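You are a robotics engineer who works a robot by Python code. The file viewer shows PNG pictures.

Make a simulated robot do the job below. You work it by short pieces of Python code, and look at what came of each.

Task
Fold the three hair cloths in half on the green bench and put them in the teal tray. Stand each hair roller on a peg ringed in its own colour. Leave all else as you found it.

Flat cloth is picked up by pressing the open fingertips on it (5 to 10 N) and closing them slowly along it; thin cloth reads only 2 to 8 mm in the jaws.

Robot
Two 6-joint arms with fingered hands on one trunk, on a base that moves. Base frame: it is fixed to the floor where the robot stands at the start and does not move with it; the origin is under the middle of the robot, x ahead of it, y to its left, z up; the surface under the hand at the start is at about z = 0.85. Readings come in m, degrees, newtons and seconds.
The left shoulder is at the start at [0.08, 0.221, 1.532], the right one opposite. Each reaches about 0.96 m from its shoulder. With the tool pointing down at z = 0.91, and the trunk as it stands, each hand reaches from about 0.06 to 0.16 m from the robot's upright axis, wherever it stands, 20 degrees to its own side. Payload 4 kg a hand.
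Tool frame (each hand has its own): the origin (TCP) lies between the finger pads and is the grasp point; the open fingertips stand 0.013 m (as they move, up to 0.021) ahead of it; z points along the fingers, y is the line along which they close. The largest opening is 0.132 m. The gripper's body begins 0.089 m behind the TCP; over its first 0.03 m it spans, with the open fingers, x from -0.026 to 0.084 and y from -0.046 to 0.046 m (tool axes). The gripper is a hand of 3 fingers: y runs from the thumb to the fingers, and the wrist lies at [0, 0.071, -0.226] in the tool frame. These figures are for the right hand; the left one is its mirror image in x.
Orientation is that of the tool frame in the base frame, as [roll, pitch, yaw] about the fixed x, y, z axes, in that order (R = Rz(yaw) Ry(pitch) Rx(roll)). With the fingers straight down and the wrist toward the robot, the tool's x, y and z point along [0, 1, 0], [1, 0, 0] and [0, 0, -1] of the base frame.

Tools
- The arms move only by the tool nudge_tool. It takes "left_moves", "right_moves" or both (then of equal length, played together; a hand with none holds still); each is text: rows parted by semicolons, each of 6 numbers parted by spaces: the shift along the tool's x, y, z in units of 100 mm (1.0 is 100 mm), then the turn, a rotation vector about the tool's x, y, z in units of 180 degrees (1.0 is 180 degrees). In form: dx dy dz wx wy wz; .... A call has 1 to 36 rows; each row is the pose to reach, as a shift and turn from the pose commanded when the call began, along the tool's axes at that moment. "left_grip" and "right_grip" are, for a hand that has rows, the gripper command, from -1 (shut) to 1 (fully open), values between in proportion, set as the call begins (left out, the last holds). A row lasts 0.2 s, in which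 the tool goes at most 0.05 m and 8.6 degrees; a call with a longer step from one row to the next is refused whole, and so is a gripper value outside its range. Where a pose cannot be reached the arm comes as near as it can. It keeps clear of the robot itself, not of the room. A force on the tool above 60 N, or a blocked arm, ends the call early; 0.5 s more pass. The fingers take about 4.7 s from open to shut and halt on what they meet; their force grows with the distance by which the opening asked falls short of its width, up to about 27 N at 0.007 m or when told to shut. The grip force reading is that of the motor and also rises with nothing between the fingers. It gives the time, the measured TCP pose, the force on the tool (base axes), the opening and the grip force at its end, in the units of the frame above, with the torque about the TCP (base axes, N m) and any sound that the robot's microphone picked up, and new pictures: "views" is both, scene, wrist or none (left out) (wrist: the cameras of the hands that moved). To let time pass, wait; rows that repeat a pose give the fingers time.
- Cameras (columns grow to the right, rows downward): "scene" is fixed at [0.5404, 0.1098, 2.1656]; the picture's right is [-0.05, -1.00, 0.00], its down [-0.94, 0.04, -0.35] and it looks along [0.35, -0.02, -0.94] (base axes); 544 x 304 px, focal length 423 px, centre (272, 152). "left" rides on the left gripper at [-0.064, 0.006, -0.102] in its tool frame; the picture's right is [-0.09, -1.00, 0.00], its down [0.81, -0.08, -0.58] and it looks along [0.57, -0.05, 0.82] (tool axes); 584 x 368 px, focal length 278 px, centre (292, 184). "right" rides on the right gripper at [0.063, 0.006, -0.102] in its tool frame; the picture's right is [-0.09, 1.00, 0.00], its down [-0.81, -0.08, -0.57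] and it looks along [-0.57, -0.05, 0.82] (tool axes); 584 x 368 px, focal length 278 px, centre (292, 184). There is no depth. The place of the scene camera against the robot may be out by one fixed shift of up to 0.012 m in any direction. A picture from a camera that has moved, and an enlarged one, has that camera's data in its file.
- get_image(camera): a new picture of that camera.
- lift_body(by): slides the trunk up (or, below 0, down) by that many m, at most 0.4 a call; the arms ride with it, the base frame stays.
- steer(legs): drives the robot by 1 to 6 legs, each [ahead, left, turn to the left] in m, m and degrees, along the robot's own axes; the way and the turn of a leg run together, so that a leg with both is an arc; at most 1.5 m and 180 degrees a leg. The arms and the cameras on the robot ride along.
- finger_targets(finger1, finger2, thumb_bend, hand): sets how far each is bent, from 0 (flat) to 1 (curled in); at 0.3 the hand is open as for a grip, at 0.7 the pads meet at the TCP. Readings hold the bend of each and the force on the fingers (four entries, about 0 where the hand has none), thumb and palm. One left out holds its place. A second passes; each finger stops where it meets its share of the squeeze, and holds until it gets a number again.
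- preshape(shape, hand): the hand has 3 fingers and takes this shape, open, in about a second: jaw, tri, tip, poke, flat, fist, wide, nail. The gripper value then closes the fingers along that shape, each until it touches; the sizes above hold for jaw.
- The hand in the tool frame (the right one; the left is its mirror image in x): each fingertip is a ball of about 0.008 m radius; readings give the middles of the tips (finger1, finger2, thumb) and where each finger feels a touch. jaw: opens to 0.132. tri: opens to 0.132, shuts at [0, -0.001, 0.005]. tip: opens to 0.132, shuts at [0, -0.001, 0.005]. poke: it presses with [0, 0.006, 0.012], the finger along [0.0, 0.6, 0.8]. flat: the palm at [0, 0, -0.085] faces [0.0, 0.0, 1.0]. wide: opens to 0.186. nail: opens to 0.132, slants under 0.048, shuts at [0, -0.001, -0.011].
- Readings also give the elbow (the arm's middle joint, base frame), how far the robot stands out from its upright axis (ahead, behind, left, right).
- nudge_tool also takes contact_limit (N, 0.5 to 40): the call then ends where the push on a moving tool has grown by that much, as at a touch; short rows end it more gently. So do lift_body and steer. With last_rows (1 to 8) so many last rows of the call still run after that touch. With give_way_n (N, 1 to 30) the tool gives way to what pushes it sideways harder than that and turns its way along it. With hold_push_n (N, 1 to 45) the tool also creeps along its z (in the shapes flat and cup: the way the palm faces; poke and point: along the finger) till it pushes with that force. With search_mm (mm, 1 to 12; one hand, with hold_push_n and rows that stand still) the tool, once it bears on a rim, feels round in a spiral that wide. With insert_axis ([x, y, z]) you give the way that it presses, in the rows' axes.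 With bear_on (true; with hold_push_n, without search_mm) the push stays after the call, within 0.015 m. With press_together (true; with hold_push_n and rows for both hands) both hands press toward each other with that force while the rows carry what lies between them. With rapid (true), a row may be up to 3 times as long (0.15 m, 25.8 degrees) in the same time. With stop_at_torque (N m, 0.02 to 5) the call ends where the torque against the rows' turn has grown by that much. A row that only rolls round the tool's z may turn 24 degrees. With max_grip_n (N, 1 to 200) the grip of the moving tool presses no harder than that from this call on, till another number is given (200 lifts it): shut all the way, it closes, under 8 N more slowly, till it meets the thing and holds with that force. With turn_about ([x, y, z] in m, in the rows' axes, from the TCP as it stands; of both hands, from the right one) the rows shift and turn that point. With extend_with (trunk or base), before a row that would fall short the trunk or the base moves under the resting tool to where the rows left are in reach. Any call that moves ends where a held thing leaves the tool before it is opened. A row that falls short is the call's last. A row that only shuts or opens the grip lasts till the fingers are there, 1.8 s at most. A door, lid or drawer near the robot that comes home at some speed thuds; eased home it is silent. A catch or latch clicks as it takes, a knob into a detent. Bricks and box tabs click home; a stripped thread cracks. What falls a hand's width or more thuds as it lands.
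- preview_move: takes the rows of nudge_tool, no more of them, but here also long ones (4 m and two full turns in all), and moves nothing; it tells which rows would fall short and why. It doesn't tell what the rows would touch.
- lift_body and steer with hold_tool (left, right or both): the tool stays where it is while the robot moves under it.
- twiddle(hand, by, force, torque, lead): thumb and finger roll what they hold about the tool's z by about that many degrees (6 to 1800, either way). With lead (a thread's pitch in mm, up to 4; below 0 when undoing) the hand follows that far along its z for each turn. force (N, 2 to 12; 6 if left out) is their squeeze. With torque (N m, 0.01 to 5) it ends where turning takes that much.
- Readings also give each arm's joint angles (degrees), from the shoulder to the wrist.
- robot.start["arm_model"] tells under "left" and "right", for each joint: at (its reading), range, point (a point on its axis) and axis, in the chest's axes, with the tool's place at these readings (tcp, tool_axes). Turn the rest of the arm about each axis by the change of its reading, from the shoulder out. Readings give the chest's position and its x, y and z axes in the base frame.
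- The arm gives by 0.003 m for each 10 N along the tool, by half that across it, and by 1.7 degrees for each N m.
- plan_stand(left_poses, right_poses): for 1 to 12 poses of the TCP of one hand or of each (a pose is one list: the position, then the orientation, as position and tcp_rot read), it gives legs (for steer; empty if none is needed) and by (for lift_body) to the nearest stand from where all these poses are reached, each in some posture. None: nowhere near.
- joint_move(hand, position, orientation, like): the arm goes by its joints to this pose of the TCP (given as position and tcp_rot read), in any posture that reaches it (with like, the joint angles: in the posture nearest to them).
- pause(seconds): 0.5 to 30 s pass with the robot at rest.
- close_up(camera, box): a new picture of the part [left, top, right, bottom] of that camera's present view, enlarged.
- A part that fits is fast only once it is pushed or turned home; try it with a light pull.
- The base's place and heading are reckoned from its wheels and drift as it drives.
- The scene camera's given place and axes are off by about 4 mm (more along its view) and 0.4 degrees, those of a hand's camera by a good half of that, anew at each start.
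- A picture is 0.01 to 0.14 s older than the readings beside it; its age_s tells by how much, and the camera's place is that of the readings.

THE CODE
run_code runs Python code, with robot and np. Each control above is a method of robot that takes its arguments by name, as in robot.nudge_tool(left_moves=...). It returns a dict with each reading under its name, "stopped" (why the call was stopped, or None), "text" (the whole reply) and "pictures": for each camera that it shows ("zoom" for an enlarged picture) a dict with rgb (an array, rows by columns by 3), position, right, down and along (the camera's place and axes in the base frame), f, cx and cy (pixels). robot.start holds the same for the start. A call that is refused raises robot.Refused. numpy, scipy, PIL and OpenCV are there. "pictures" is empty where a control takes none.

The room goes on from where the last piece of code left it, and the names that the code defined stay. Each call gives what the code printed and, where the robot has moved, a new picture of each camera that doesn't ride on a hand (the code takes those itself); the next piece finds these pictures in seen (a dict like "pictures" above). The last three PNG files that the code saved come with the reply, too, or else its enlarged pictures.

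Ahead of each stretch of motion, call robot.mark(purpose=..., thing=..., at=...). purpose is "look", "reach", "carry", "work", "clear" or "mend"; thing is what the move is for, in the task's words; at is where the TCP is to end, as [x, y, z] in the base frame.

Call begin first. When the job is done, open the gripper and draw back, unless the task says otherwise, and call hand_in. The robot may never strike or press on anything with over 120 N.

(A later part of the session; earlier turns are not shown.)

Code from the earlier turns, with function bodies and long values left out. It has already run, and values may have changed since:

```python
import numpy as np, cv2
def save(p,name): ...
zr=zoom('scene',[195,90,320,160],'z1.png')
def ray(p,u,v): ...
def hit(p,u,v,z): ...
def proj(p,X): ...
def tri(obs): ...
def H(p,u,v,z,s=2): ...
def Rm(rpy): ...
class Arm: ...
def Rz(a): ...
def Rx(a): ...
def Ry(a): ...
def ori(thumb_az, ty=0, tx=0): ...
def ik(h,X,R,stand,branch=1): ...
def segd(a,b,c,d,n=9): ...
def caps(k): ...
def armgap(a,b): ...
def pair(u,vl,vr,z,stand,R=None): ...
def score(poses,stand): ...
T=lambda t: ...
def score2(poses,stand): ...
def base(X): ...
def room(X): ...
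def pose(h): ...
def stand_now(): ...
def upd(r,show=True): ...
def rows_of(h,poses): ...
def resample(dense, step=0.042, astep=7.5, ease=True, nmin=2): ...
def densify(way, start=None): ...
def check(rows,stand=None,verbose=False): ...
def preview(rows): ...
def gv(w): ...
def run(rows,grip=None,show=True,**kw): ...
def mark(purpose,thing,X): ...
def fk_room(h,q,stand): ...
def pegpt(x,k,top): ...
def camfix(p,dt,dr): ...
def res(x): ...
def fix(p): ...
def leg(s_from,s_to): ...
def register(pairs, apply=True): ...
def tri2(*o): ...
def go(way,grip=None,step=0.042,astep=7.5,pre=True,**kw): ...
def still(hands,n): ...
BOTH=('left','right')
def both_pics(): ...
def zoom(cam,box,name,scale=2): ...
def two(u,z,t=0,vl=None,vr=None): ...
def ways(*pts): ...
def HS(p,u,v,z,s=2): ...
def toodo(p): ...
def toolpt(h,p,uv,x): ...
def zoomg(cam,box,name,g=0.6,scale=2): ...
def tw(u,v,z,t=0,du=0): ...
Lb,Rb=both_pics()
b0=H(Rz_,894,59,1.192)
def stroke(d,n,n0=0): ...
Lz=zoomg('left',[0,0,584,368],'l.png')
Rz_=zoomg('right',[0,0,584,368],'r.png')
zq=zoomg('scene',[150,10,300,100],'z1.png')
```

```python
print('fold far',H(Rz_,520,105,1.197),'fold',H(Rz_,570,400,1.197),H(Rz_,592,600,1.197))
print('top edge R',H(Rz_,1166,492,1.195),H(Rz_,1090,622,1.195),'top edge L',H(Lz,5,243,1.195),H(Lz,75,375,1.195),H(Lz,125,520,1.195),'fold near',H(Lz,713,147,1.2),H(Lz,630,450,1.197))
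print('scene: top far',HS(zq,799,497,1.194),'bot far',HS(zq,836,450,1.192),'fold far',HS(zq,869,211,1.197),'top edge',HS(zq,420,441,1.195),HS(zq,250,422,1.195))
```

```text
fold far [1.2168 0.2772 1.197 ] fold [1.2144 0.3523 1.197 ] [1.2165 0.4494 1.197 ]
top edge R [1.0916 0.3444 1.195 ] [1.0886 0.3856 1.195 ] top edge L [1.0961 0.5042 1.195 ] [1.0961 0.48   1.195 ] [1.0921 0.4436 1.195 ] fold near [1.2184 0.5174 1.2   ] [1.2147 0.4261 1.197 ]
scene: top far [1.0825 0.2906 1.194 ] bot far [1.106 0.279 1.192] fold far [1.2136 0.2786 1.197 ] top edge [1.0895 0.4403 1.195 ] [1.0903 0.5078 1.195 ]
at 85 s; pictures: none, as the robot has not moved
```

```python
Pl=pose('left')[0]
mark('mend','folded purple hair cloth',[1.18,0.31,1.21])
W={'left':[(Pl+[-0.003,0,0.014],T(25)),(Pl+[-0.015,0,0.03],T(25)),(Pl+[-0.022,0,0.036],T(25))],
   'right':[([1.196,0.318,1.226],T(25)),([1.158,0.314,1.226],T(25)),([1.153,0.314,1.2125],T(25))]}
r=go(W,step=0.02)
r=run(stroke({'right':[0.02,-0.004,0]},6,4),hold_push_n=4.5)
Rz_=zoomg('right',[0,0,584,368],'r.png'); zq=zoomg('scene',[150,10,300,100],'z1.png')
```

```text
rows 5 limit margin 31.0 gap 0.019 reach 0.703 max dq 6
t 86.5 stopped: None stand [  0.564   0.979 -38.205   1.462]
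  left [1.1653 0.4813 1.2459] F [2.9, -3.8, 0.3] w 0.0135 gf 0.2 ff [0.0, 0.0, 0.1, 0.0, 0.0, 0.0]
  right [1.1534 0.3151 1.2122] F [0.7, -0.6, 1.3] w 0.0147 gf 0.1 ff [0.0, 0.0, 0.0, 0.0, 0.0, 0.0]
t 89.1 stopped: None stand [  0.564   0.979 -38.205   1.462]
  left [1.1653 0.4813 1.246 ] F [2.9, -3.5, 0.4] w 0.0135 gf 0.1 ff [0.1, 0.1, 0.1, 0.0, 0.1, 0.0]
  right [1.1737 0.3099 1.2112] F [-1.0, 0.0, 0.3] w 0.015 gf 0.1 ff [0.0, 0.2, 0.0, 0.1, 0.0, 0.0]
at 89 s; pictures: scene, r.png, z1.png
```

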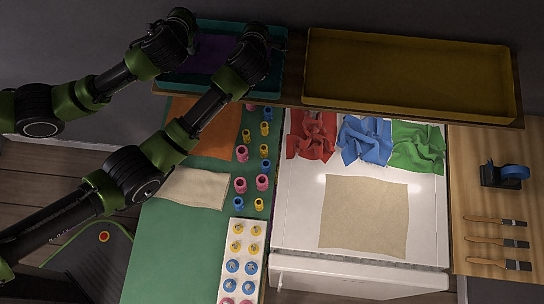

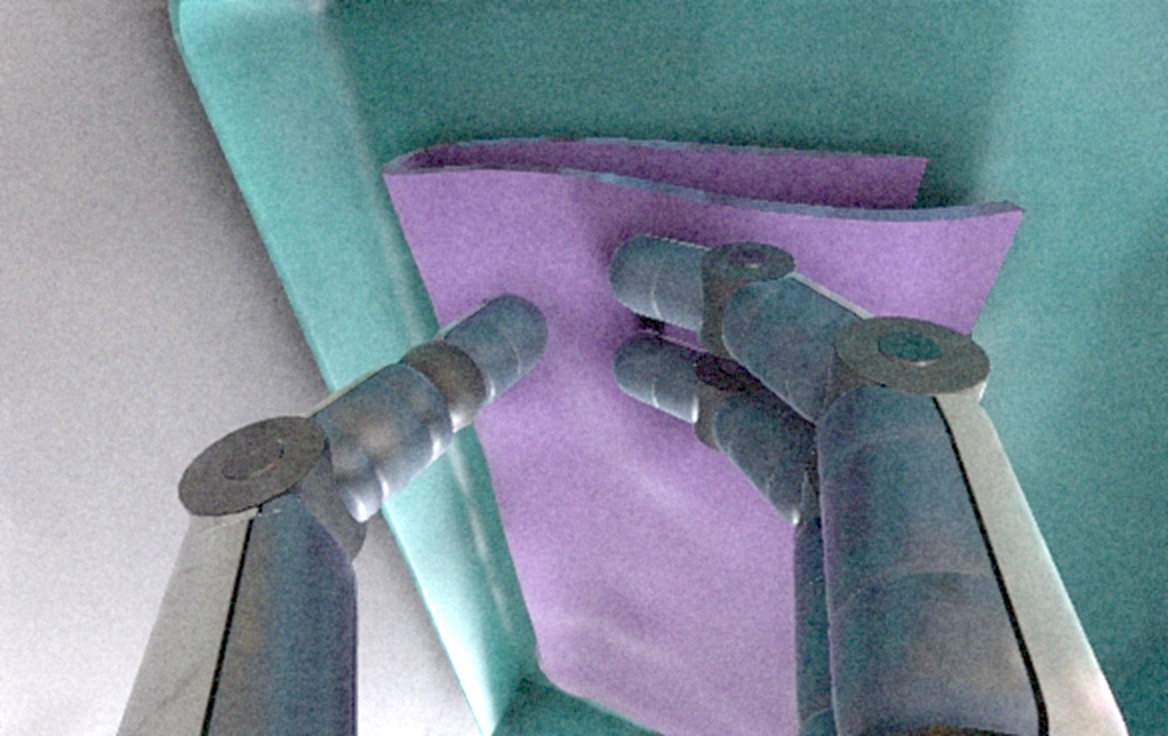

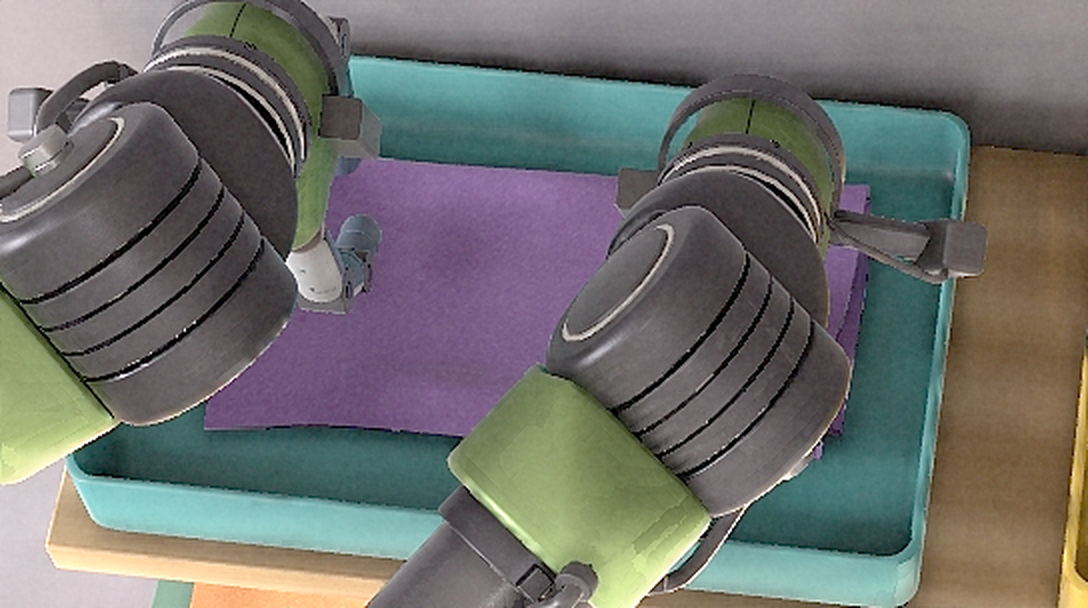

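```python
print(H(Rz_,925,158,1.192),H(Rz_,1021,208,1.195))
print(tri2((Lb,(689,138)),(Rb,(567,612))),tri2((Lb,(570,612)),(Rb,(513,88))))
for uv in [(668,240),(650,320),(622,400)]: print('L fold',H(Lb,*uv,.859))
for uv in [(525,160),(538,240),(545,350)]: print('R fold',H(Rb,*uv,.859))
print('edges',H(Lb,256,24,.857),H(Rb,970,99,.857),H(Rb,970,82,.854))
```

```text
[1.1163 0.2774 1.192 ] [1.1016 0.2838 1.195 ]
(array([0.9409, 0.6229, 0.873 ]), np.float64(2.2)) (array([0.9288, 0.3843, 0.8662]), np.float64(4.1))
L fold [0.9428 0.5883 0.859 ]
L fold [0.9418 0.558  0.859 ]
L fold [0.9366 0.5211 0.859 ]
R fold [0.932 0.405 0.859]
R fold [0.9316 0.4305 0.859 ]
R fold [0.935  0.4735 0.859 ]
edges [0.8252 0.6379 0.857 ] [0.8065 0.3989 0.857 ] [0.8061 0.3951 0.854 ]
at 89 s; pictures: none, as the robot has not moved
```

```python
SEP=0.167; vc=0.505
W=ways(tw(1.15,0.40,1.265,26),tw(1.06,0.41,1.295,29),tw(0.96,0.44,1.27,30),tw(0.905,0.48,1.15,23),tw(0.905,vc,1.0,8,.006),tw(0.921,vc,0.91,-3,.01),tw(0.924,vc,0.8725,-5,.01))
W['right'][0]=([1.165,0.312,1.24],T(25.5))
mark('reach','folded beige hair cloth',W['left'][-1][0])
r=go(W,grip={'left':0.035,'right':0.035})
r=run(still(BOTH,7),hold_push_n=6.5)
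Lz,Rz_=both_pics()
```

```text
rows 18 limit margin 8.8 gap 0.024 reach 0.682 max dq 11
t 93.3 stopped: None stand [  0.564   0.979 -38.205   1.462]
  left [0.9293 0.5891 0.8725] F [1.3, -1.5, 0.9] w 0.0351 gf 0.0 ff [0.0, 0.0, 0.0, 0.0, 0.0, 0.0]
  right [0.9182 0.4248 0.8728] F [-0.2, 0.6, 0.8] w 0.0357 gf 0.0 ff [0.0, 0.1, 0.0, 0.1, 0.0, 0.1]
t 95.0 stopped: None stand [  0.564   0.979 -38.205   1.462]
  left [0.9287 0.5895 0.8677] F [0.4, -0.9, 4.6] w 0.0357 gf 0.2 ff [0.1, 0.1, 0.1, 0.1, 0.0, 0.1]
  right [0.9177 0.4247 0.8673] F [-0.8, 1.2, 5.8] w 0.0357 gf 0.0 ff [0.1, 0.1, 0.0, 0.1, 0.0, 0.0]
at 95 s; pictures: scene, l.png, r.png
```

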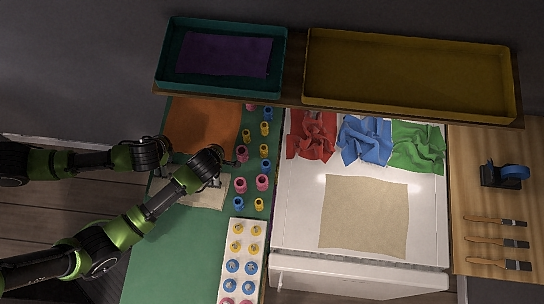

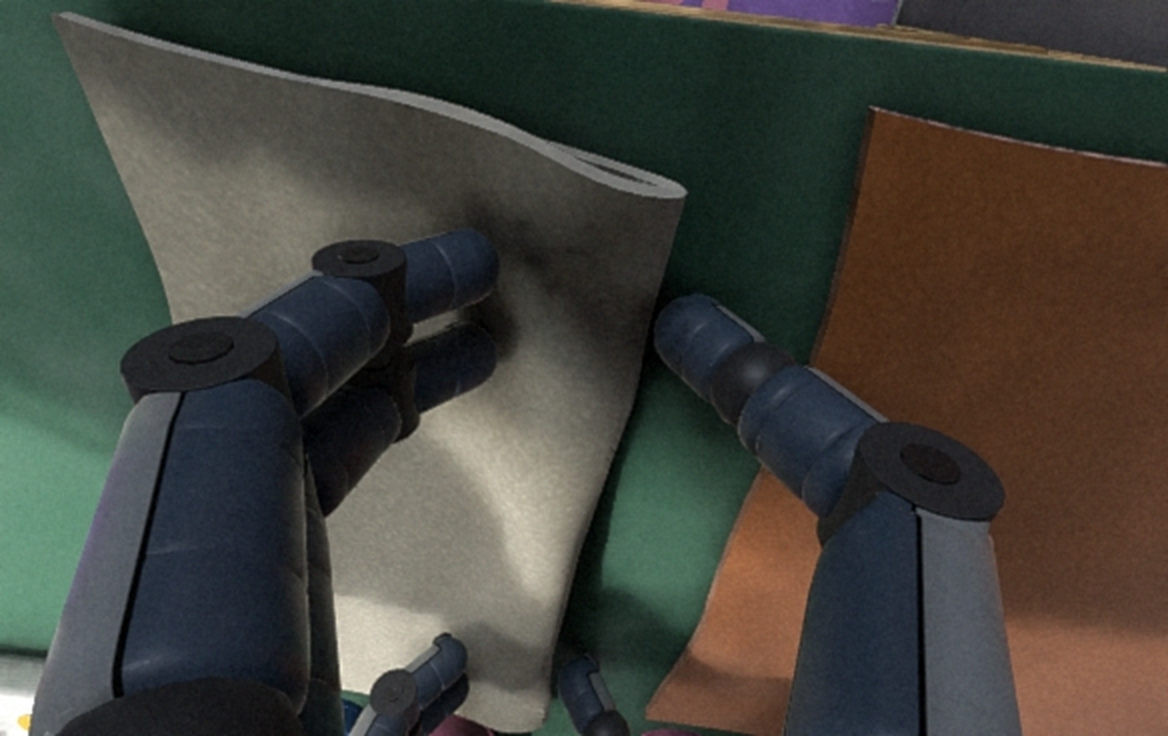

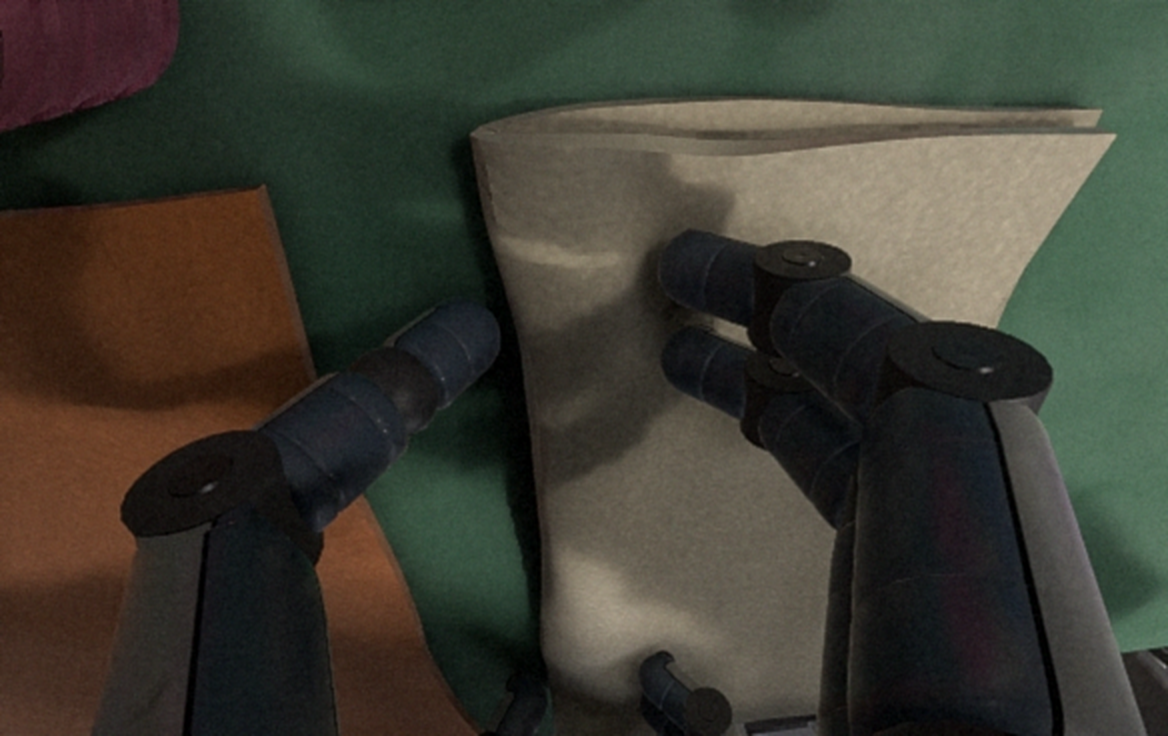

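```python
mark('carry','folded beige hair cloth',[1.184,0.483,1.222])
r=run(still(BOTH,7),grip={'left':0,'right':0},hold_push_n=6.5)
SEP=0.164; vc=0.507
if min(r['left_width'],r['right_width'])>0.004:
    W=ways(tw(0.915,vc,0.93,2,.008),tw(0.905,0.50,1.05,15,.003),tw(0.91,0.46,1.23,29),tw(0.945,0.425,1.36,36),tw(1.02,0.405,1.388,34),tw(1.06,0.40,1.365,31))
    r=go(W,step=0.035)
    Lz,Rz_=both_pics()
```

```text
t 98.6 stopped: None stand [  0.564   0.979 -38.205   1.462]
  left [0.9269 0.5889 0.867 ] F [-3.1, -1.7, 6.9] w 0.0135 gf 26.6 ff [0.0, 0.0, 0.1, 0.0, 0.1, 0.0]
  right [0.916  0.4246 0.8668] F [-3.7, 1.5, 6.5] w 0.009 gf 26.8 ff [0.1, 0.1, 0.0, 0.0, 0.0, 0.0]
rows 20 limit margin 9.0 gap 0.020 reach 0.633 max dq 8
t 103.8 stopped: None stand [  0.564   0.979 -38.205   1.462]
  left [1.0602 0.4822 1.362 ] F [2.7, -3.3, 0.4] w 0.012 gf 27.1 ff [0.0, 0.0, 0.1, 0.0, 0.0, 0.0]
  right [1.0597 0.3162 1.3629] F [0.3, 0.6, 0.7] w 0.0078 gf 27.3 ff [0.0, 0.0, 0.0, 0.1, 0.0, 0.0]
at 104 s; pictures: scene, l.png, r.png
```

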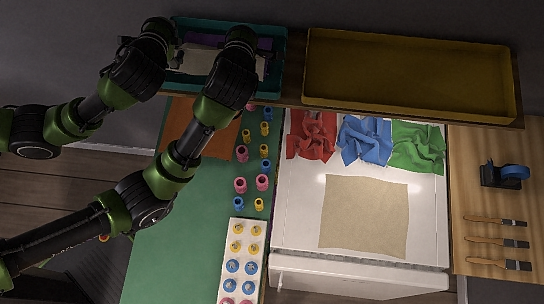

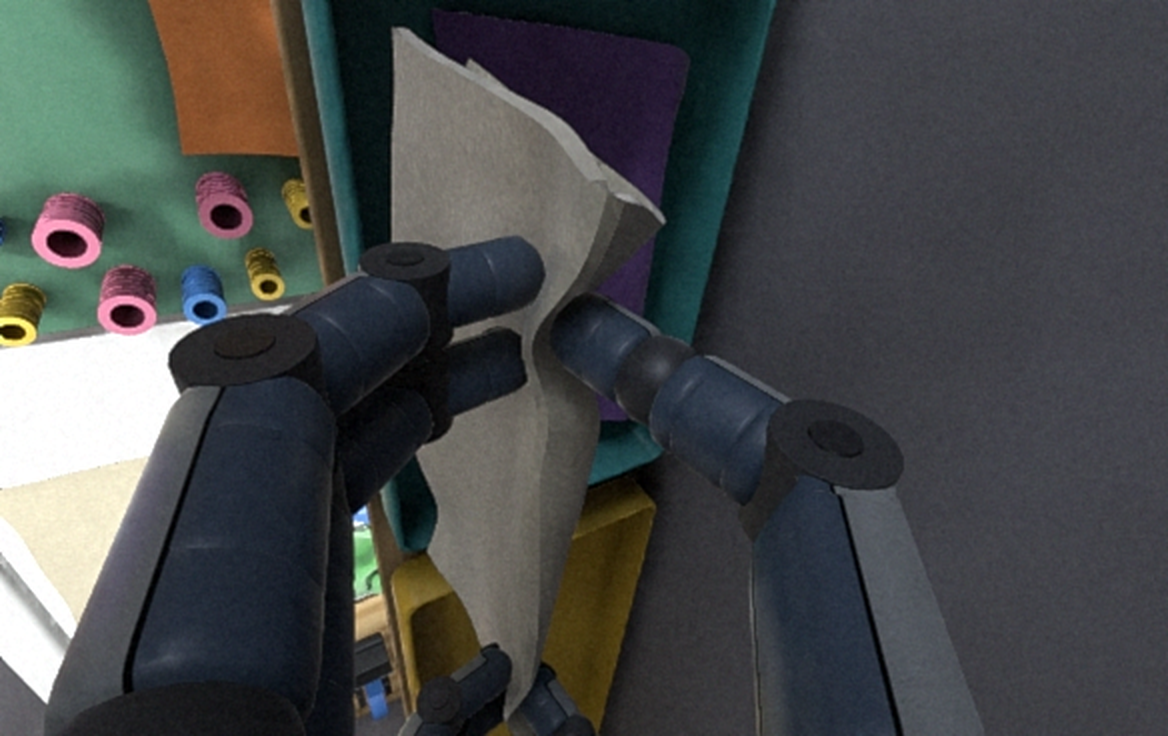

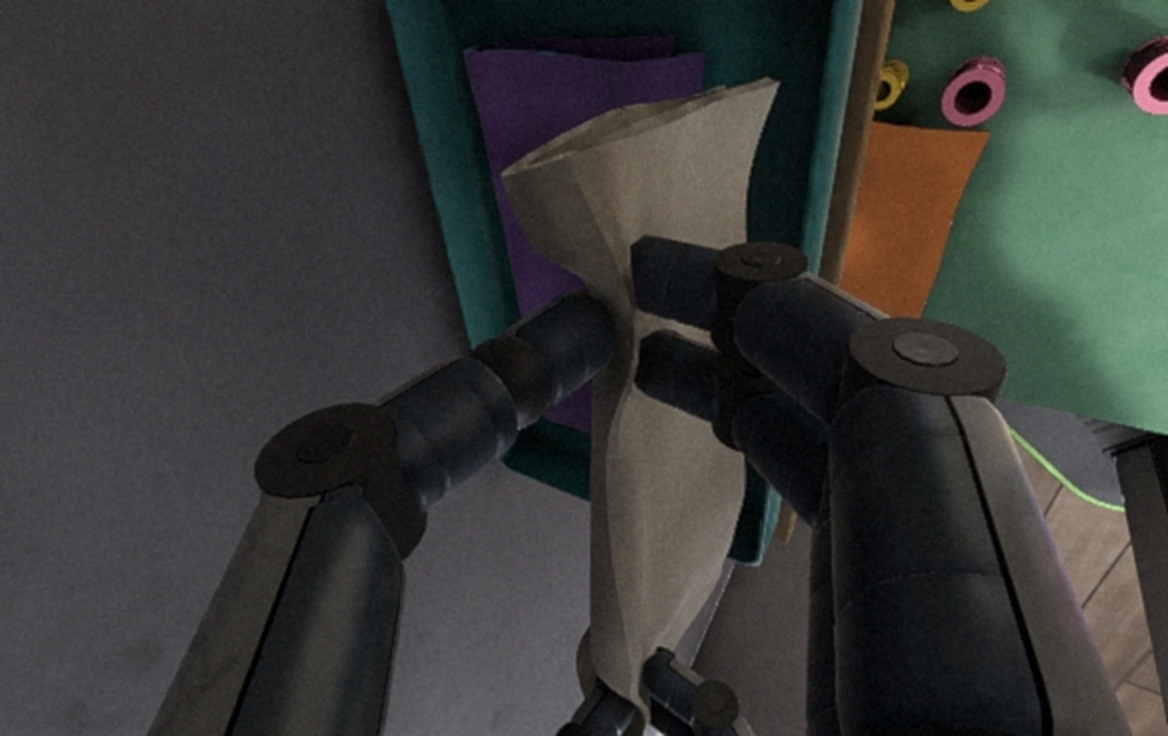

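```python
W=ways(tw(1.066,0.40,1.335,29),tw(1.078,0.40,1.31,27),tw(1.125,0.40,1.268,24),tw(1.165,0.40,1.235,22),tw(1.182,0.40,1.222,21))
r=go(W,step=0.02)
Lz,Rz_=both_pics()
```

```text
rows 11 limit margin 20.1 gap 0.029 reach 0.699 max dq 6
t 106.9 stopped: None stand [  0.564   0.979 -38.205   1.462]
  left [1.1818 0.4827 1.2217] F [1.6, -3.2, 1.7] w 0.012 gf 26.9 ff [0.1, 0.1, 0.0, 0.0, 0.0, 0.1]
  right [1.1827 0.3181 1.2222] F [-0.3, 0.7, 1.6] w 0.0078 gf 27.1 ff [0.1, 0.1, 0.0, 0.0, 0.1, 0.0]
at 107 s; pictures: scene, l.png, r.png
```

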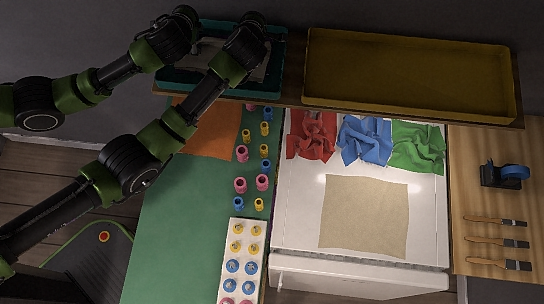

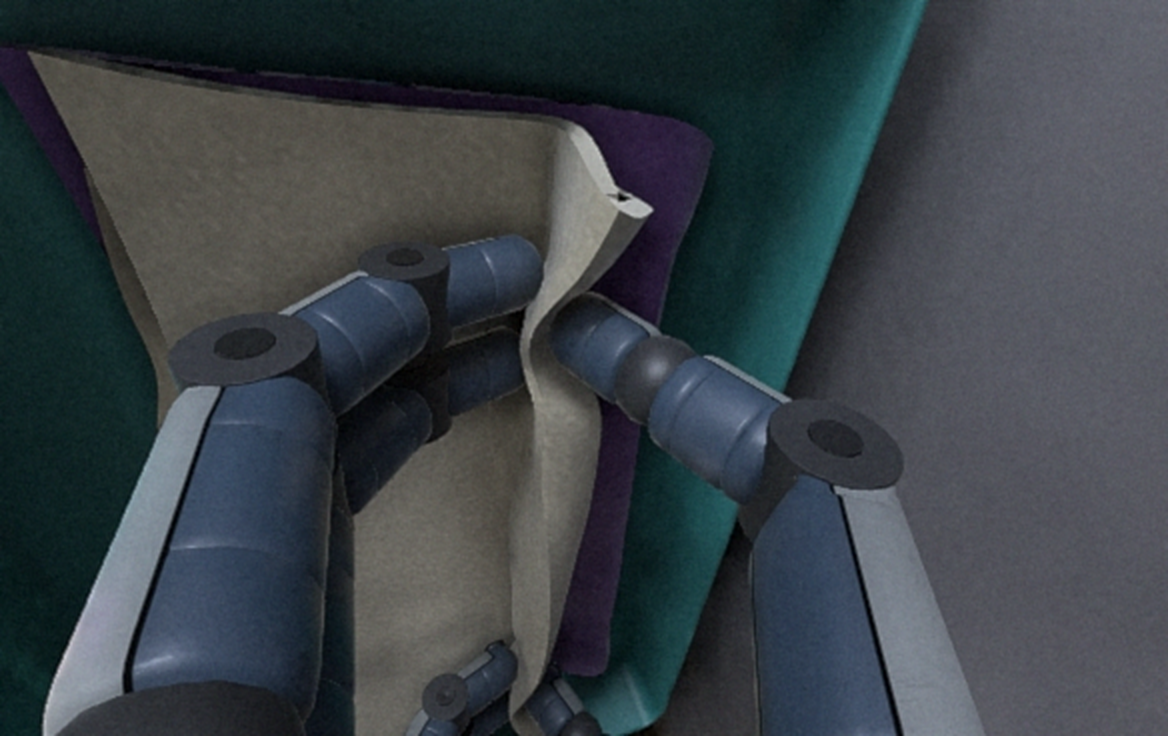

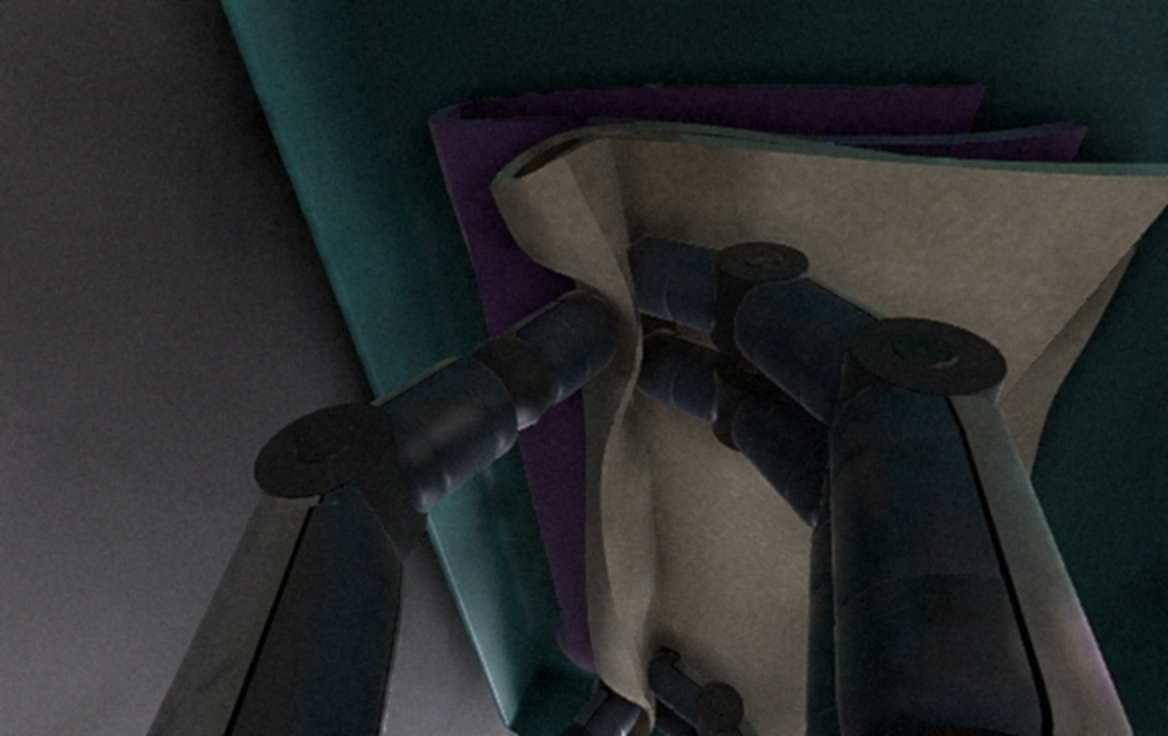

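```python
def boxd(p,lo,hi): return np.linalg.norm(np.maximum(np.maximum(lo-p,p-hi),0),axis=-1)
SHELF=(np.array([1.03,-0.38,1.163]),np.array([1.27,0.58,1.185]))
WALL=(np.array([1.257,-2,0]),np.array([2,2,2.5]))
def envgap(h,k):
    g=[]; t=np.linspace(0,1,10)[:,None]
    cam=k['X']+k['R']@[0.07*(1 if h=='right' else -1),0.006,-0.105]
    for a,b,r in caps(k)+[(k['W'],k['W'],0.055),(cam,cam,0.022)]:
        p=a+(b-a)*t; g.append(min(boxd(p,*SHELF).min(),boxd(p,*WALL).min())-r)
    return min(g)
def check2(rows,stand=None):
    stand=stand or stand_now(); out={}
    for h,L in rows.items():
        gs=[(envgap(h,k) if k else -9) for k in (ik(h,P,R,stand) for P,R in L)]; out[h]=(round(float(min(gs)),3),int(np.argmin(gs)))
    print('shelf/wall gap',out)
SEP=0.17; vc=0.512
for zc_ in (1.46,1.42,1.40):
    s=(*stand_now()[:3],zc_); print(zc_,pair(1.088,vc+SEP/2,vc-SEP/2,0.866,s)[:3],pair(0.85,vc+SEP/2,vc-SEP/2,1.0,s,T(12))[:3])
W=ways(tw(1.176,0.40,1.243,22),tw(1.15,0.403,1.29,26),tw(1.04,0.42,1.305,30),tw(0.93,0.46,1.24,29),tw(0.91,0.50,1.08,19),tw(0.96,vc,0.96,14))
rows=resample(densify(W),step=0.038)
rows={h:[pose(h)]*2+[(pose(h)[0]+[0,0,0.003],pose(h)[1]),(pose(h)[0]+[-0.001,0,0.008],pose(h)[1])]+rows[h] for h in rows}
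check(rows);check2(rows); t=preview(rows)['text']
if t.startswith('every'):
    mark('reach','orange hair cloth',rows['left'][-1][0])
    r=run(rows,grip={'left':0.048,'right':0.048})
    Lz,Rz_=both_pics(); zq=zoomg('scene',[150,10,300,100],'z1.png')
```

```text
1.46 (np.float64(14.613306340595319), np.float64(0.0511506779948942), np.float64(0.720475505346556)) (np.float64(10.146724934503862), np.float64(0.010817231710743822), np.float64(0.565851192964582))
1.42 (np.float64(35.02812133025339), np.float64(0.04646649674835107), np.float64(0.7008426752462305)) (np.float64(6.699114935758739), np.float64(0.017233748549852282), np.float64(0.54902474660225))
1.4 (np.float64(32.61985750699716), np.float64(0.045590131833304404), np.float64(0.6916850484629924)) (np.float64(5.064352258308899), np.float64(0.020817218892000416), np.float64(0.5415242120928452))
rows 22 limit margin 9.2 gap 0.021 reach 0.699 max dq 12
shelf/wall gap {'left': (0.066, 0), 'right': (0.066, 0)}
every row is in reach
left fingertips at the last pose, as now bent (base frame): [[1.02, 0.426, 0.951], [1.014, 0.402, 0.951], [1.034, 0.411, 0.96]]
right fingertips at the last pose, as now bent (base frame): [[0.982, 0.237, 0.952], [0.985, 0.261, 0.952], [1.0, 0.246, 0.958]]
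t 113.2 stopped: None stand [  0.564   0.979 -38.205   1.462]
  left [0.961  0.5958 0.959 ] F [1.4, -2.4, 0.1] w 0.0474 gf 0.0 ff [0.0, 0.1, 0.0, 0.0, 0.0, 0.0]
  right [0.9596 0.4285 0.9604] F [0.4, -0.4, 0.4] w 0.048 gf 0.1 ff [0.0, 0.0, 0.0, 0.0, 0.1, 0.1]
at 113 s; pictures: scene, l.png, r.png, z1.png
```

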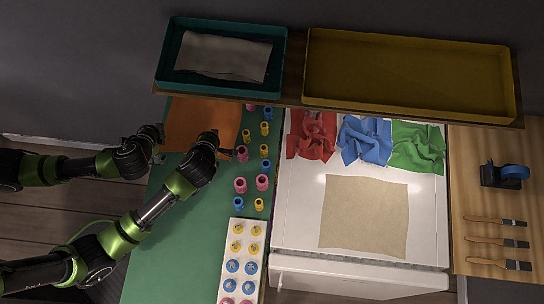

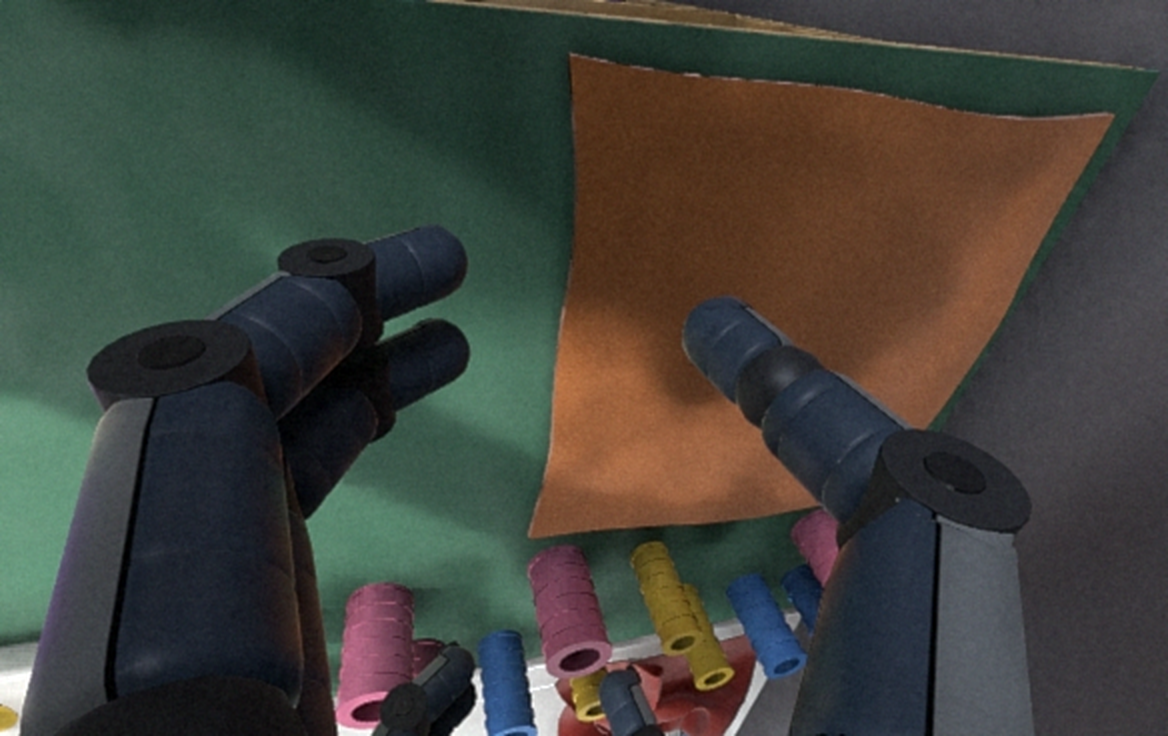

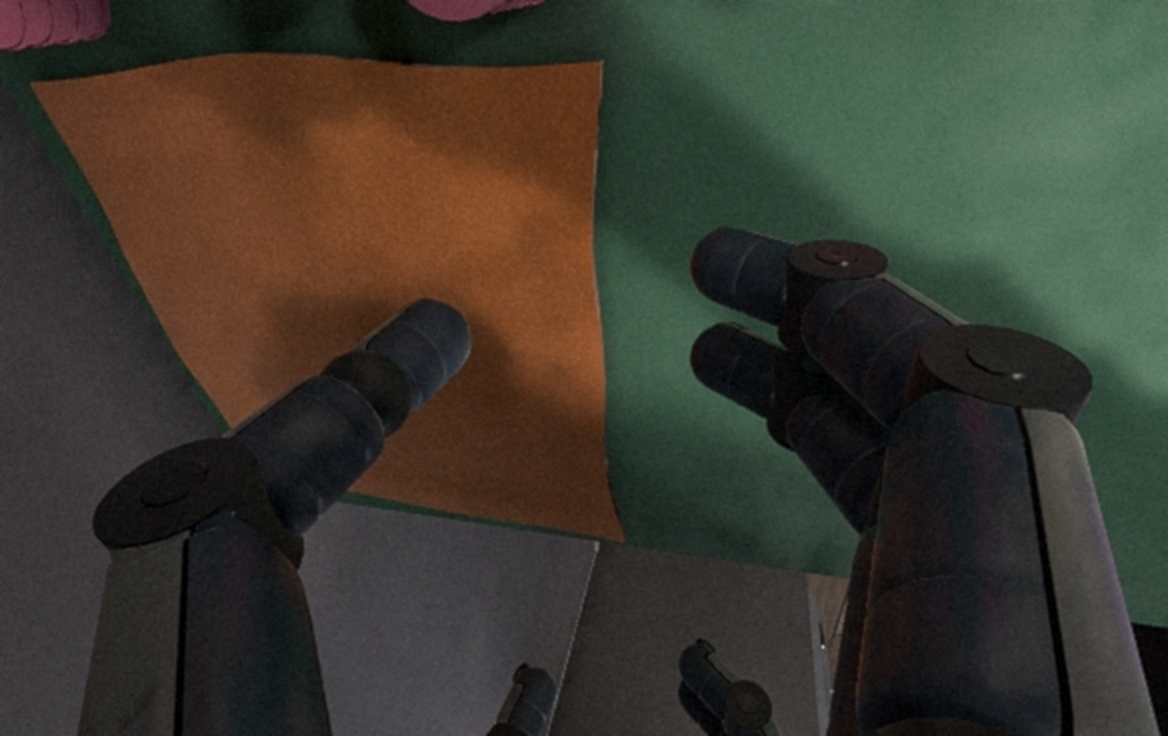

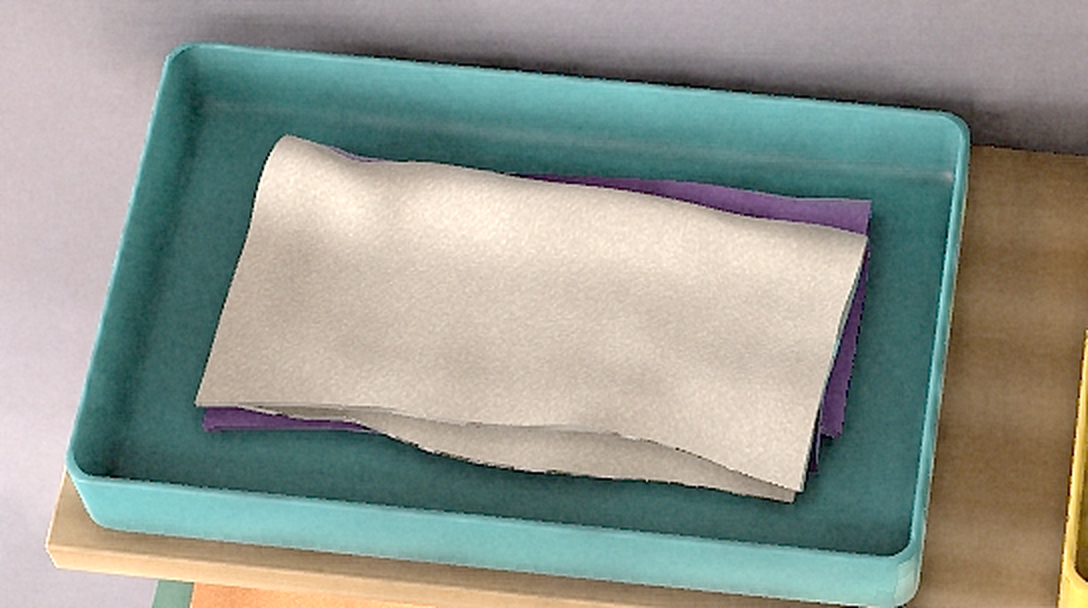

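```python
print('corners',H(Lz,570,54,.854),H(Lz,1114,114,.854),H(Rz_,603,61,.854),H(Rz_,31,81,.854))
for uv in [(575,130),(574,230),(560,330),(1075,178),(1025,268),(985,350)]: print('L edge',H(Lz,*uv,.854))
for uv in [(598,150),(595,240),(604,350),(75,160),(115,240),(165,335)]: print('R edge',H(Rz_,*uv,.854))
print('side',H(Lz,820,86,.854),H(Rz_,330,58,.854))
print('B1',tri2((Lz,(786,663)),(toodo(zr),(636,172))),'Y1',tri2((Lz,(714,678)),(toodo(zr),(604,303))),'Y2',tri2((Lz,(682,644)),(toodo(zr),(443,370))))
mark('reach','orange hair cloth',[0.96,0.596,0.91])
r=upd(robot.lift_body(by=-0.05))
```

```text
corners [0.9779 0.6377 0.854 ] [1.2294 0.6311 0.854 ] [0.9753 0.3903 0.854 ] [1.2305 0.3825 0.854 ]
L edge [0.9817 0.6144 0.854 ]
L edge [0.9845 0.5773 0.854 ]
L edge [0.9822 0.5314 0.854 ]
L edge [1.2289 0.6027 0.854 ]
L edge [1.2313 0.5558 0.854 ]
L edge [1.2384 0.5034 0.854 ]
R edge [0.9792 0.4185 0.854 ]
R edge [0.9832 0.453  0.854 ]
R edge [0.9833 0.5058 0.854 ]
R edge [1.2327 0.4159 0.854 ]
R edge [1.2384 0.456  0.854 ]
R edge [1.2448 0.5144 0.854 ]
side [1.075  0.6337 0.854 ] [1.0779 0.3831 0.854 ]
B1 (array([1.1473, 0.2877, 0.9093]), np.float64(0.5)) Y1 (array([1.091 , 0.2929, 0.9107]), np.float64(0.8)) Y2 (array([1.0564, 0.3488, 0.9116]), np.float64(1.2))
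t 114.5 stopped: None stand [  0.564   0.979 -38.205   1.412]
  left [0.961  0.5962 0.91  ] F [2.4, -2.4, 0.8] w 0.0474 gf 0.0 ff [0.1, 0.1, 0.1, 0.0, 0.0, 0.0]
  right [0.9594 0.4287 0.9106] F [0.2, -0.3, 0.4] w 0.048 gf 0.0 ff [0.0, 0.0, 0.0, 0.1, 0.0, 0.0]
at 114 s; pictures: scene
```

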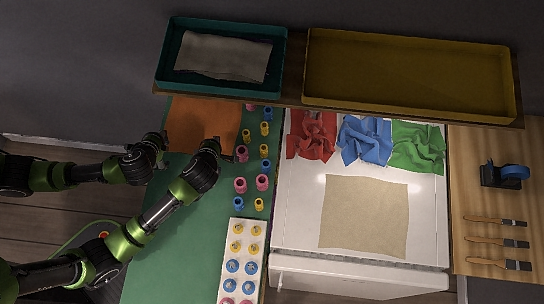

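```python
SEP=0.17; vc=0.511
W=ways(tw(1.04,vc,0.892,8),tw(1.083,vc,0.879,2,.002),tw(1.091,vc,0.871,0,.002))
rows=resample(densify(W),step=0.028); check(rows);check2(rows); t=preview(rows)['text']
if t.startswith('every'):
    mark('reach','orange hair cloth',rows['left'][-1][0])
    r=run(rows)
    if not r['stopped'] and max(abs(r['left_force'][2]),abs(r['right_force'][2]))<3:
        r=run(still(BOTH,6),hold_push_n=7)
        mark('work','orange hair cloth',[0.955,vc+SEP/2,0.874])
        r=run(still(BOTH,9),grip={'left':0,'right':0},hold_push_n=7)
    Lz,Rz_=both_pics()
```

```text
rows 7 limit margin 25.5 gap 0.028 reach 0.697 max dq 10
shelf/wall gap {'left': (0.012, 5), 'right': (0.011, 5)}
every row is in reach
left fingertips at the last pose, as now bent (base frame): [[1.131, 0.404, 0.864], [1.126, 0.38, 0.864], [1.192, 0.38, 0.866]]
right fingertips at the last pose, as now bent (base frame): [[1.093, 0.213, 0.866], [1.098, 0.237, 0.866], [1.159, 0.213, 0.867]]
t 116.5 stopped: None stand [  0.564   0.979 -38.205   1.412]
  left [1.0922 0.5949 0.8703] F [0.8, -0.4, 0.7] w 0.0474 gf 0.0 ff [0.0, 0.1, 0.0, 0.0, 0.0, 0.0]
  right [1.0906 0.4253 0.8702] F [-0.4, -0.4, 0.6] w 0.048 gf 0.1 ff [0.0, 0.0, 0.1, 0.0, 0.0, 0.0]
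t 118.3 stopped: None stand [  0.564   0.979 -38.205   1.412]
  left [1.092  0.5955 0.8668] F [0.9, -0.7, 6.6] w 0.0489 gf 0.1 ff [0.0, 0.0, 0.0, 0.0, 0.0, 0.0]
  right [1.0909 0.425  0.8674] F [-1.1, 1.5, 7.1] w 0.0471 gf 0.1 ff [0.1, 0.1, 0.0, 0.0, 0.1, 0.0]
t 122.3 stopped: None stand [  0.564   0.979 -38.205   1.412]
  left [1.092  0.5945 0.8647] F [-0.8, -2.7, 6.5] w 0.0177 gf 27.6 ff [0.0, 0.1, 0.0, 0.1, 0.0, 0.1]
  right [1.0909 0.4245 0.8661] F [-1.1, -0.1, 7.8] w 0.0129 gf 27.1 ff [0.1, 0.0, 0.0, 0.0, 0.1, 0.0]
at 122 s; pictures: scene, l.png, r.png
```

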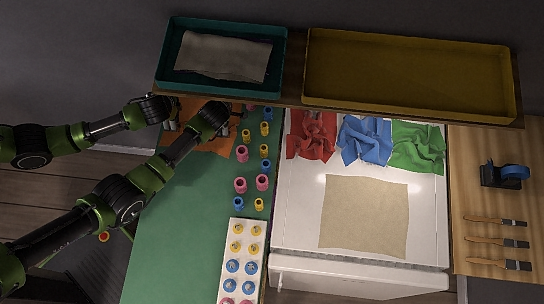

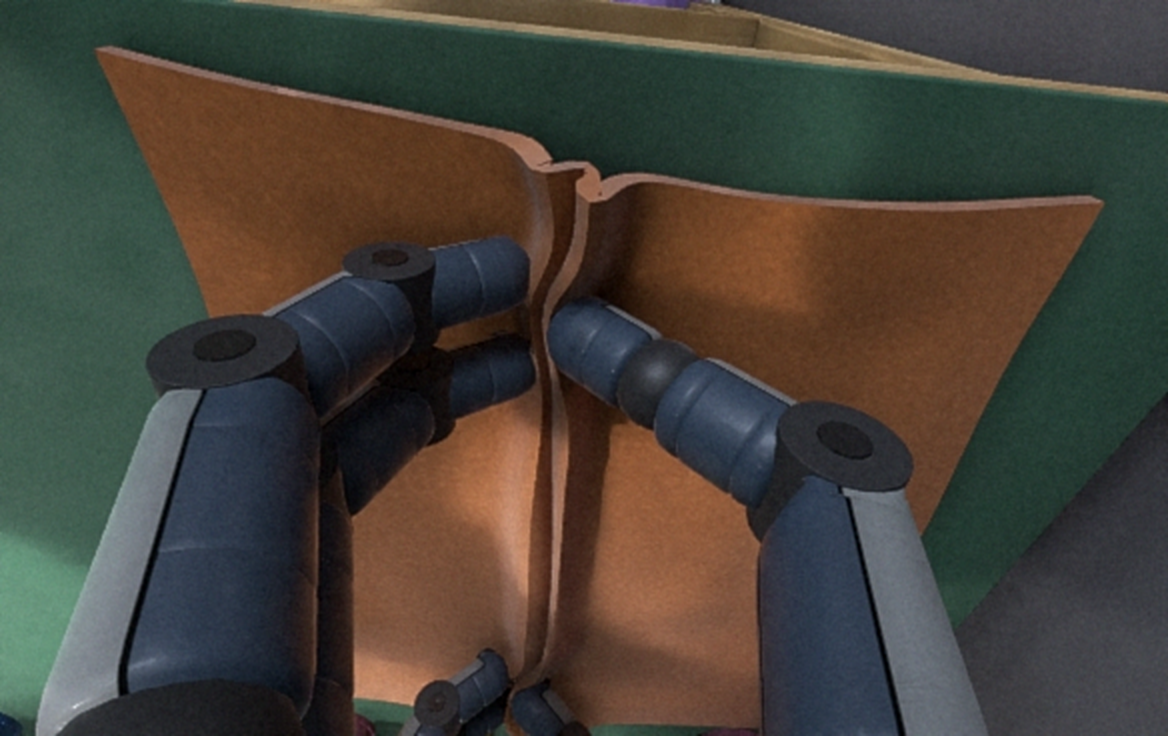

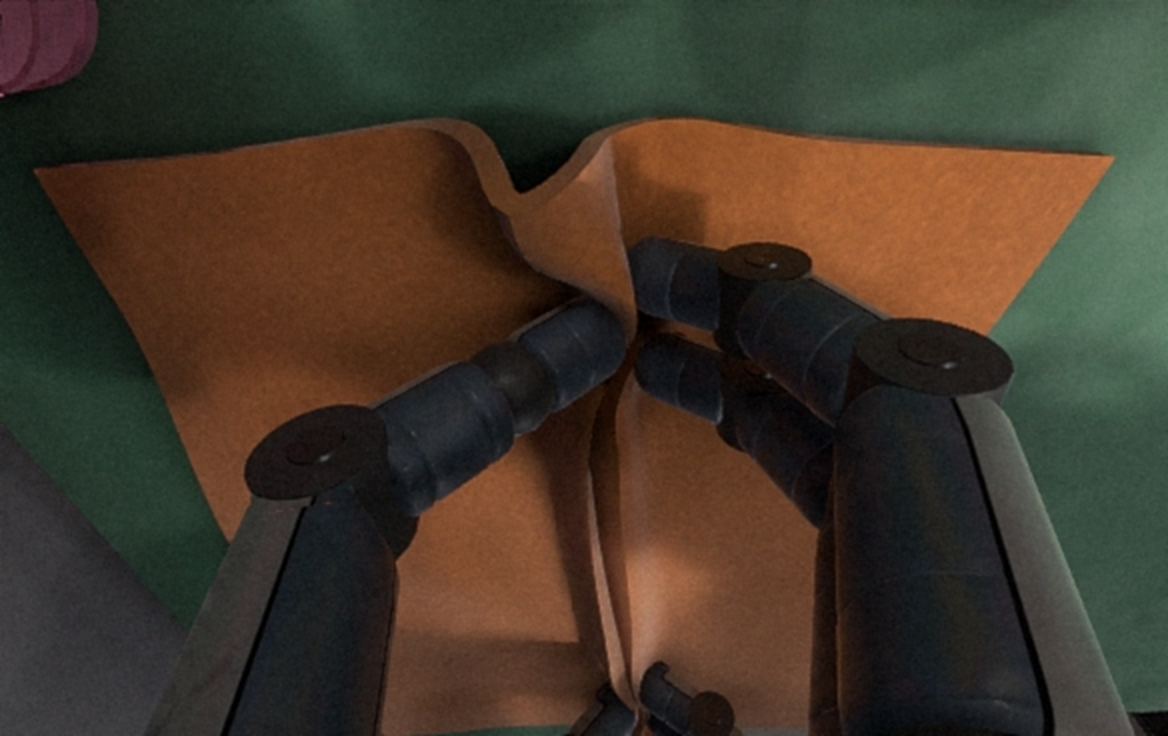

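```python
SEP=0.167; vc=0.515
W=ways(tw(1.08,0.511,0.879,5),tw(1.04,0.513,0.925,15),tw(0.98,vc,0.985,19),tw(0.90,vc,1.01,16),tw(0.848,vc,1.0,13),tw(0.848,vc,0.975,11),tw(0.89,vc,0.922,6),tw(0.935,vc,0.885,1),tw(0.955,vc,0.875,0))
rows=resample(densify(W),step=0.02); check(rows);check2(rows); t=preview(rows)['text']
if t.startswith('every'):
    mark('work','orange hair cloth',rows['left'][-1][0])
    r=run(rows)
    Lz,Rz_=both_pics()
```

```text
rows 26 limit margin 6.1 gap 0.013 reach 0.684 max dq 11
shelf/wall gap {'left': (0.02, 0), 'right': (0.018, 0)}
every row is in reach
left fingertips at the last pose, as now bent (base frame): [[1.011, 0.431, 0.869], [1.008, 0.407, 0.869], [1.028, 0.416, 0.873]]
right fingertips at the last pose, as now bent (base frame): [[0.976, 0.243, 0.868], [0.978, 0.267, 0.868], [0.994, 0.252, 0.873]]
t 128.0 stopped: None stand [  0.564   0.979 -38.205   1.412]
  left [0.955  0.5999 0.8727] F [1.1, -0.6, 3.3] w 0.012 gf 27.3 ff [0.0, 0.1, 0.0, 0.1, 0.0, 0.0]
  right [0.954  0.433  0.8729] F [-1.2, 1.9, 2.8] w 0.0114 gf 27.1 ff [0.0, 0.0, 0.1, 0.1, 0.1, 0.0]
at 128 s; pictures: scene, l.png, r.png
```

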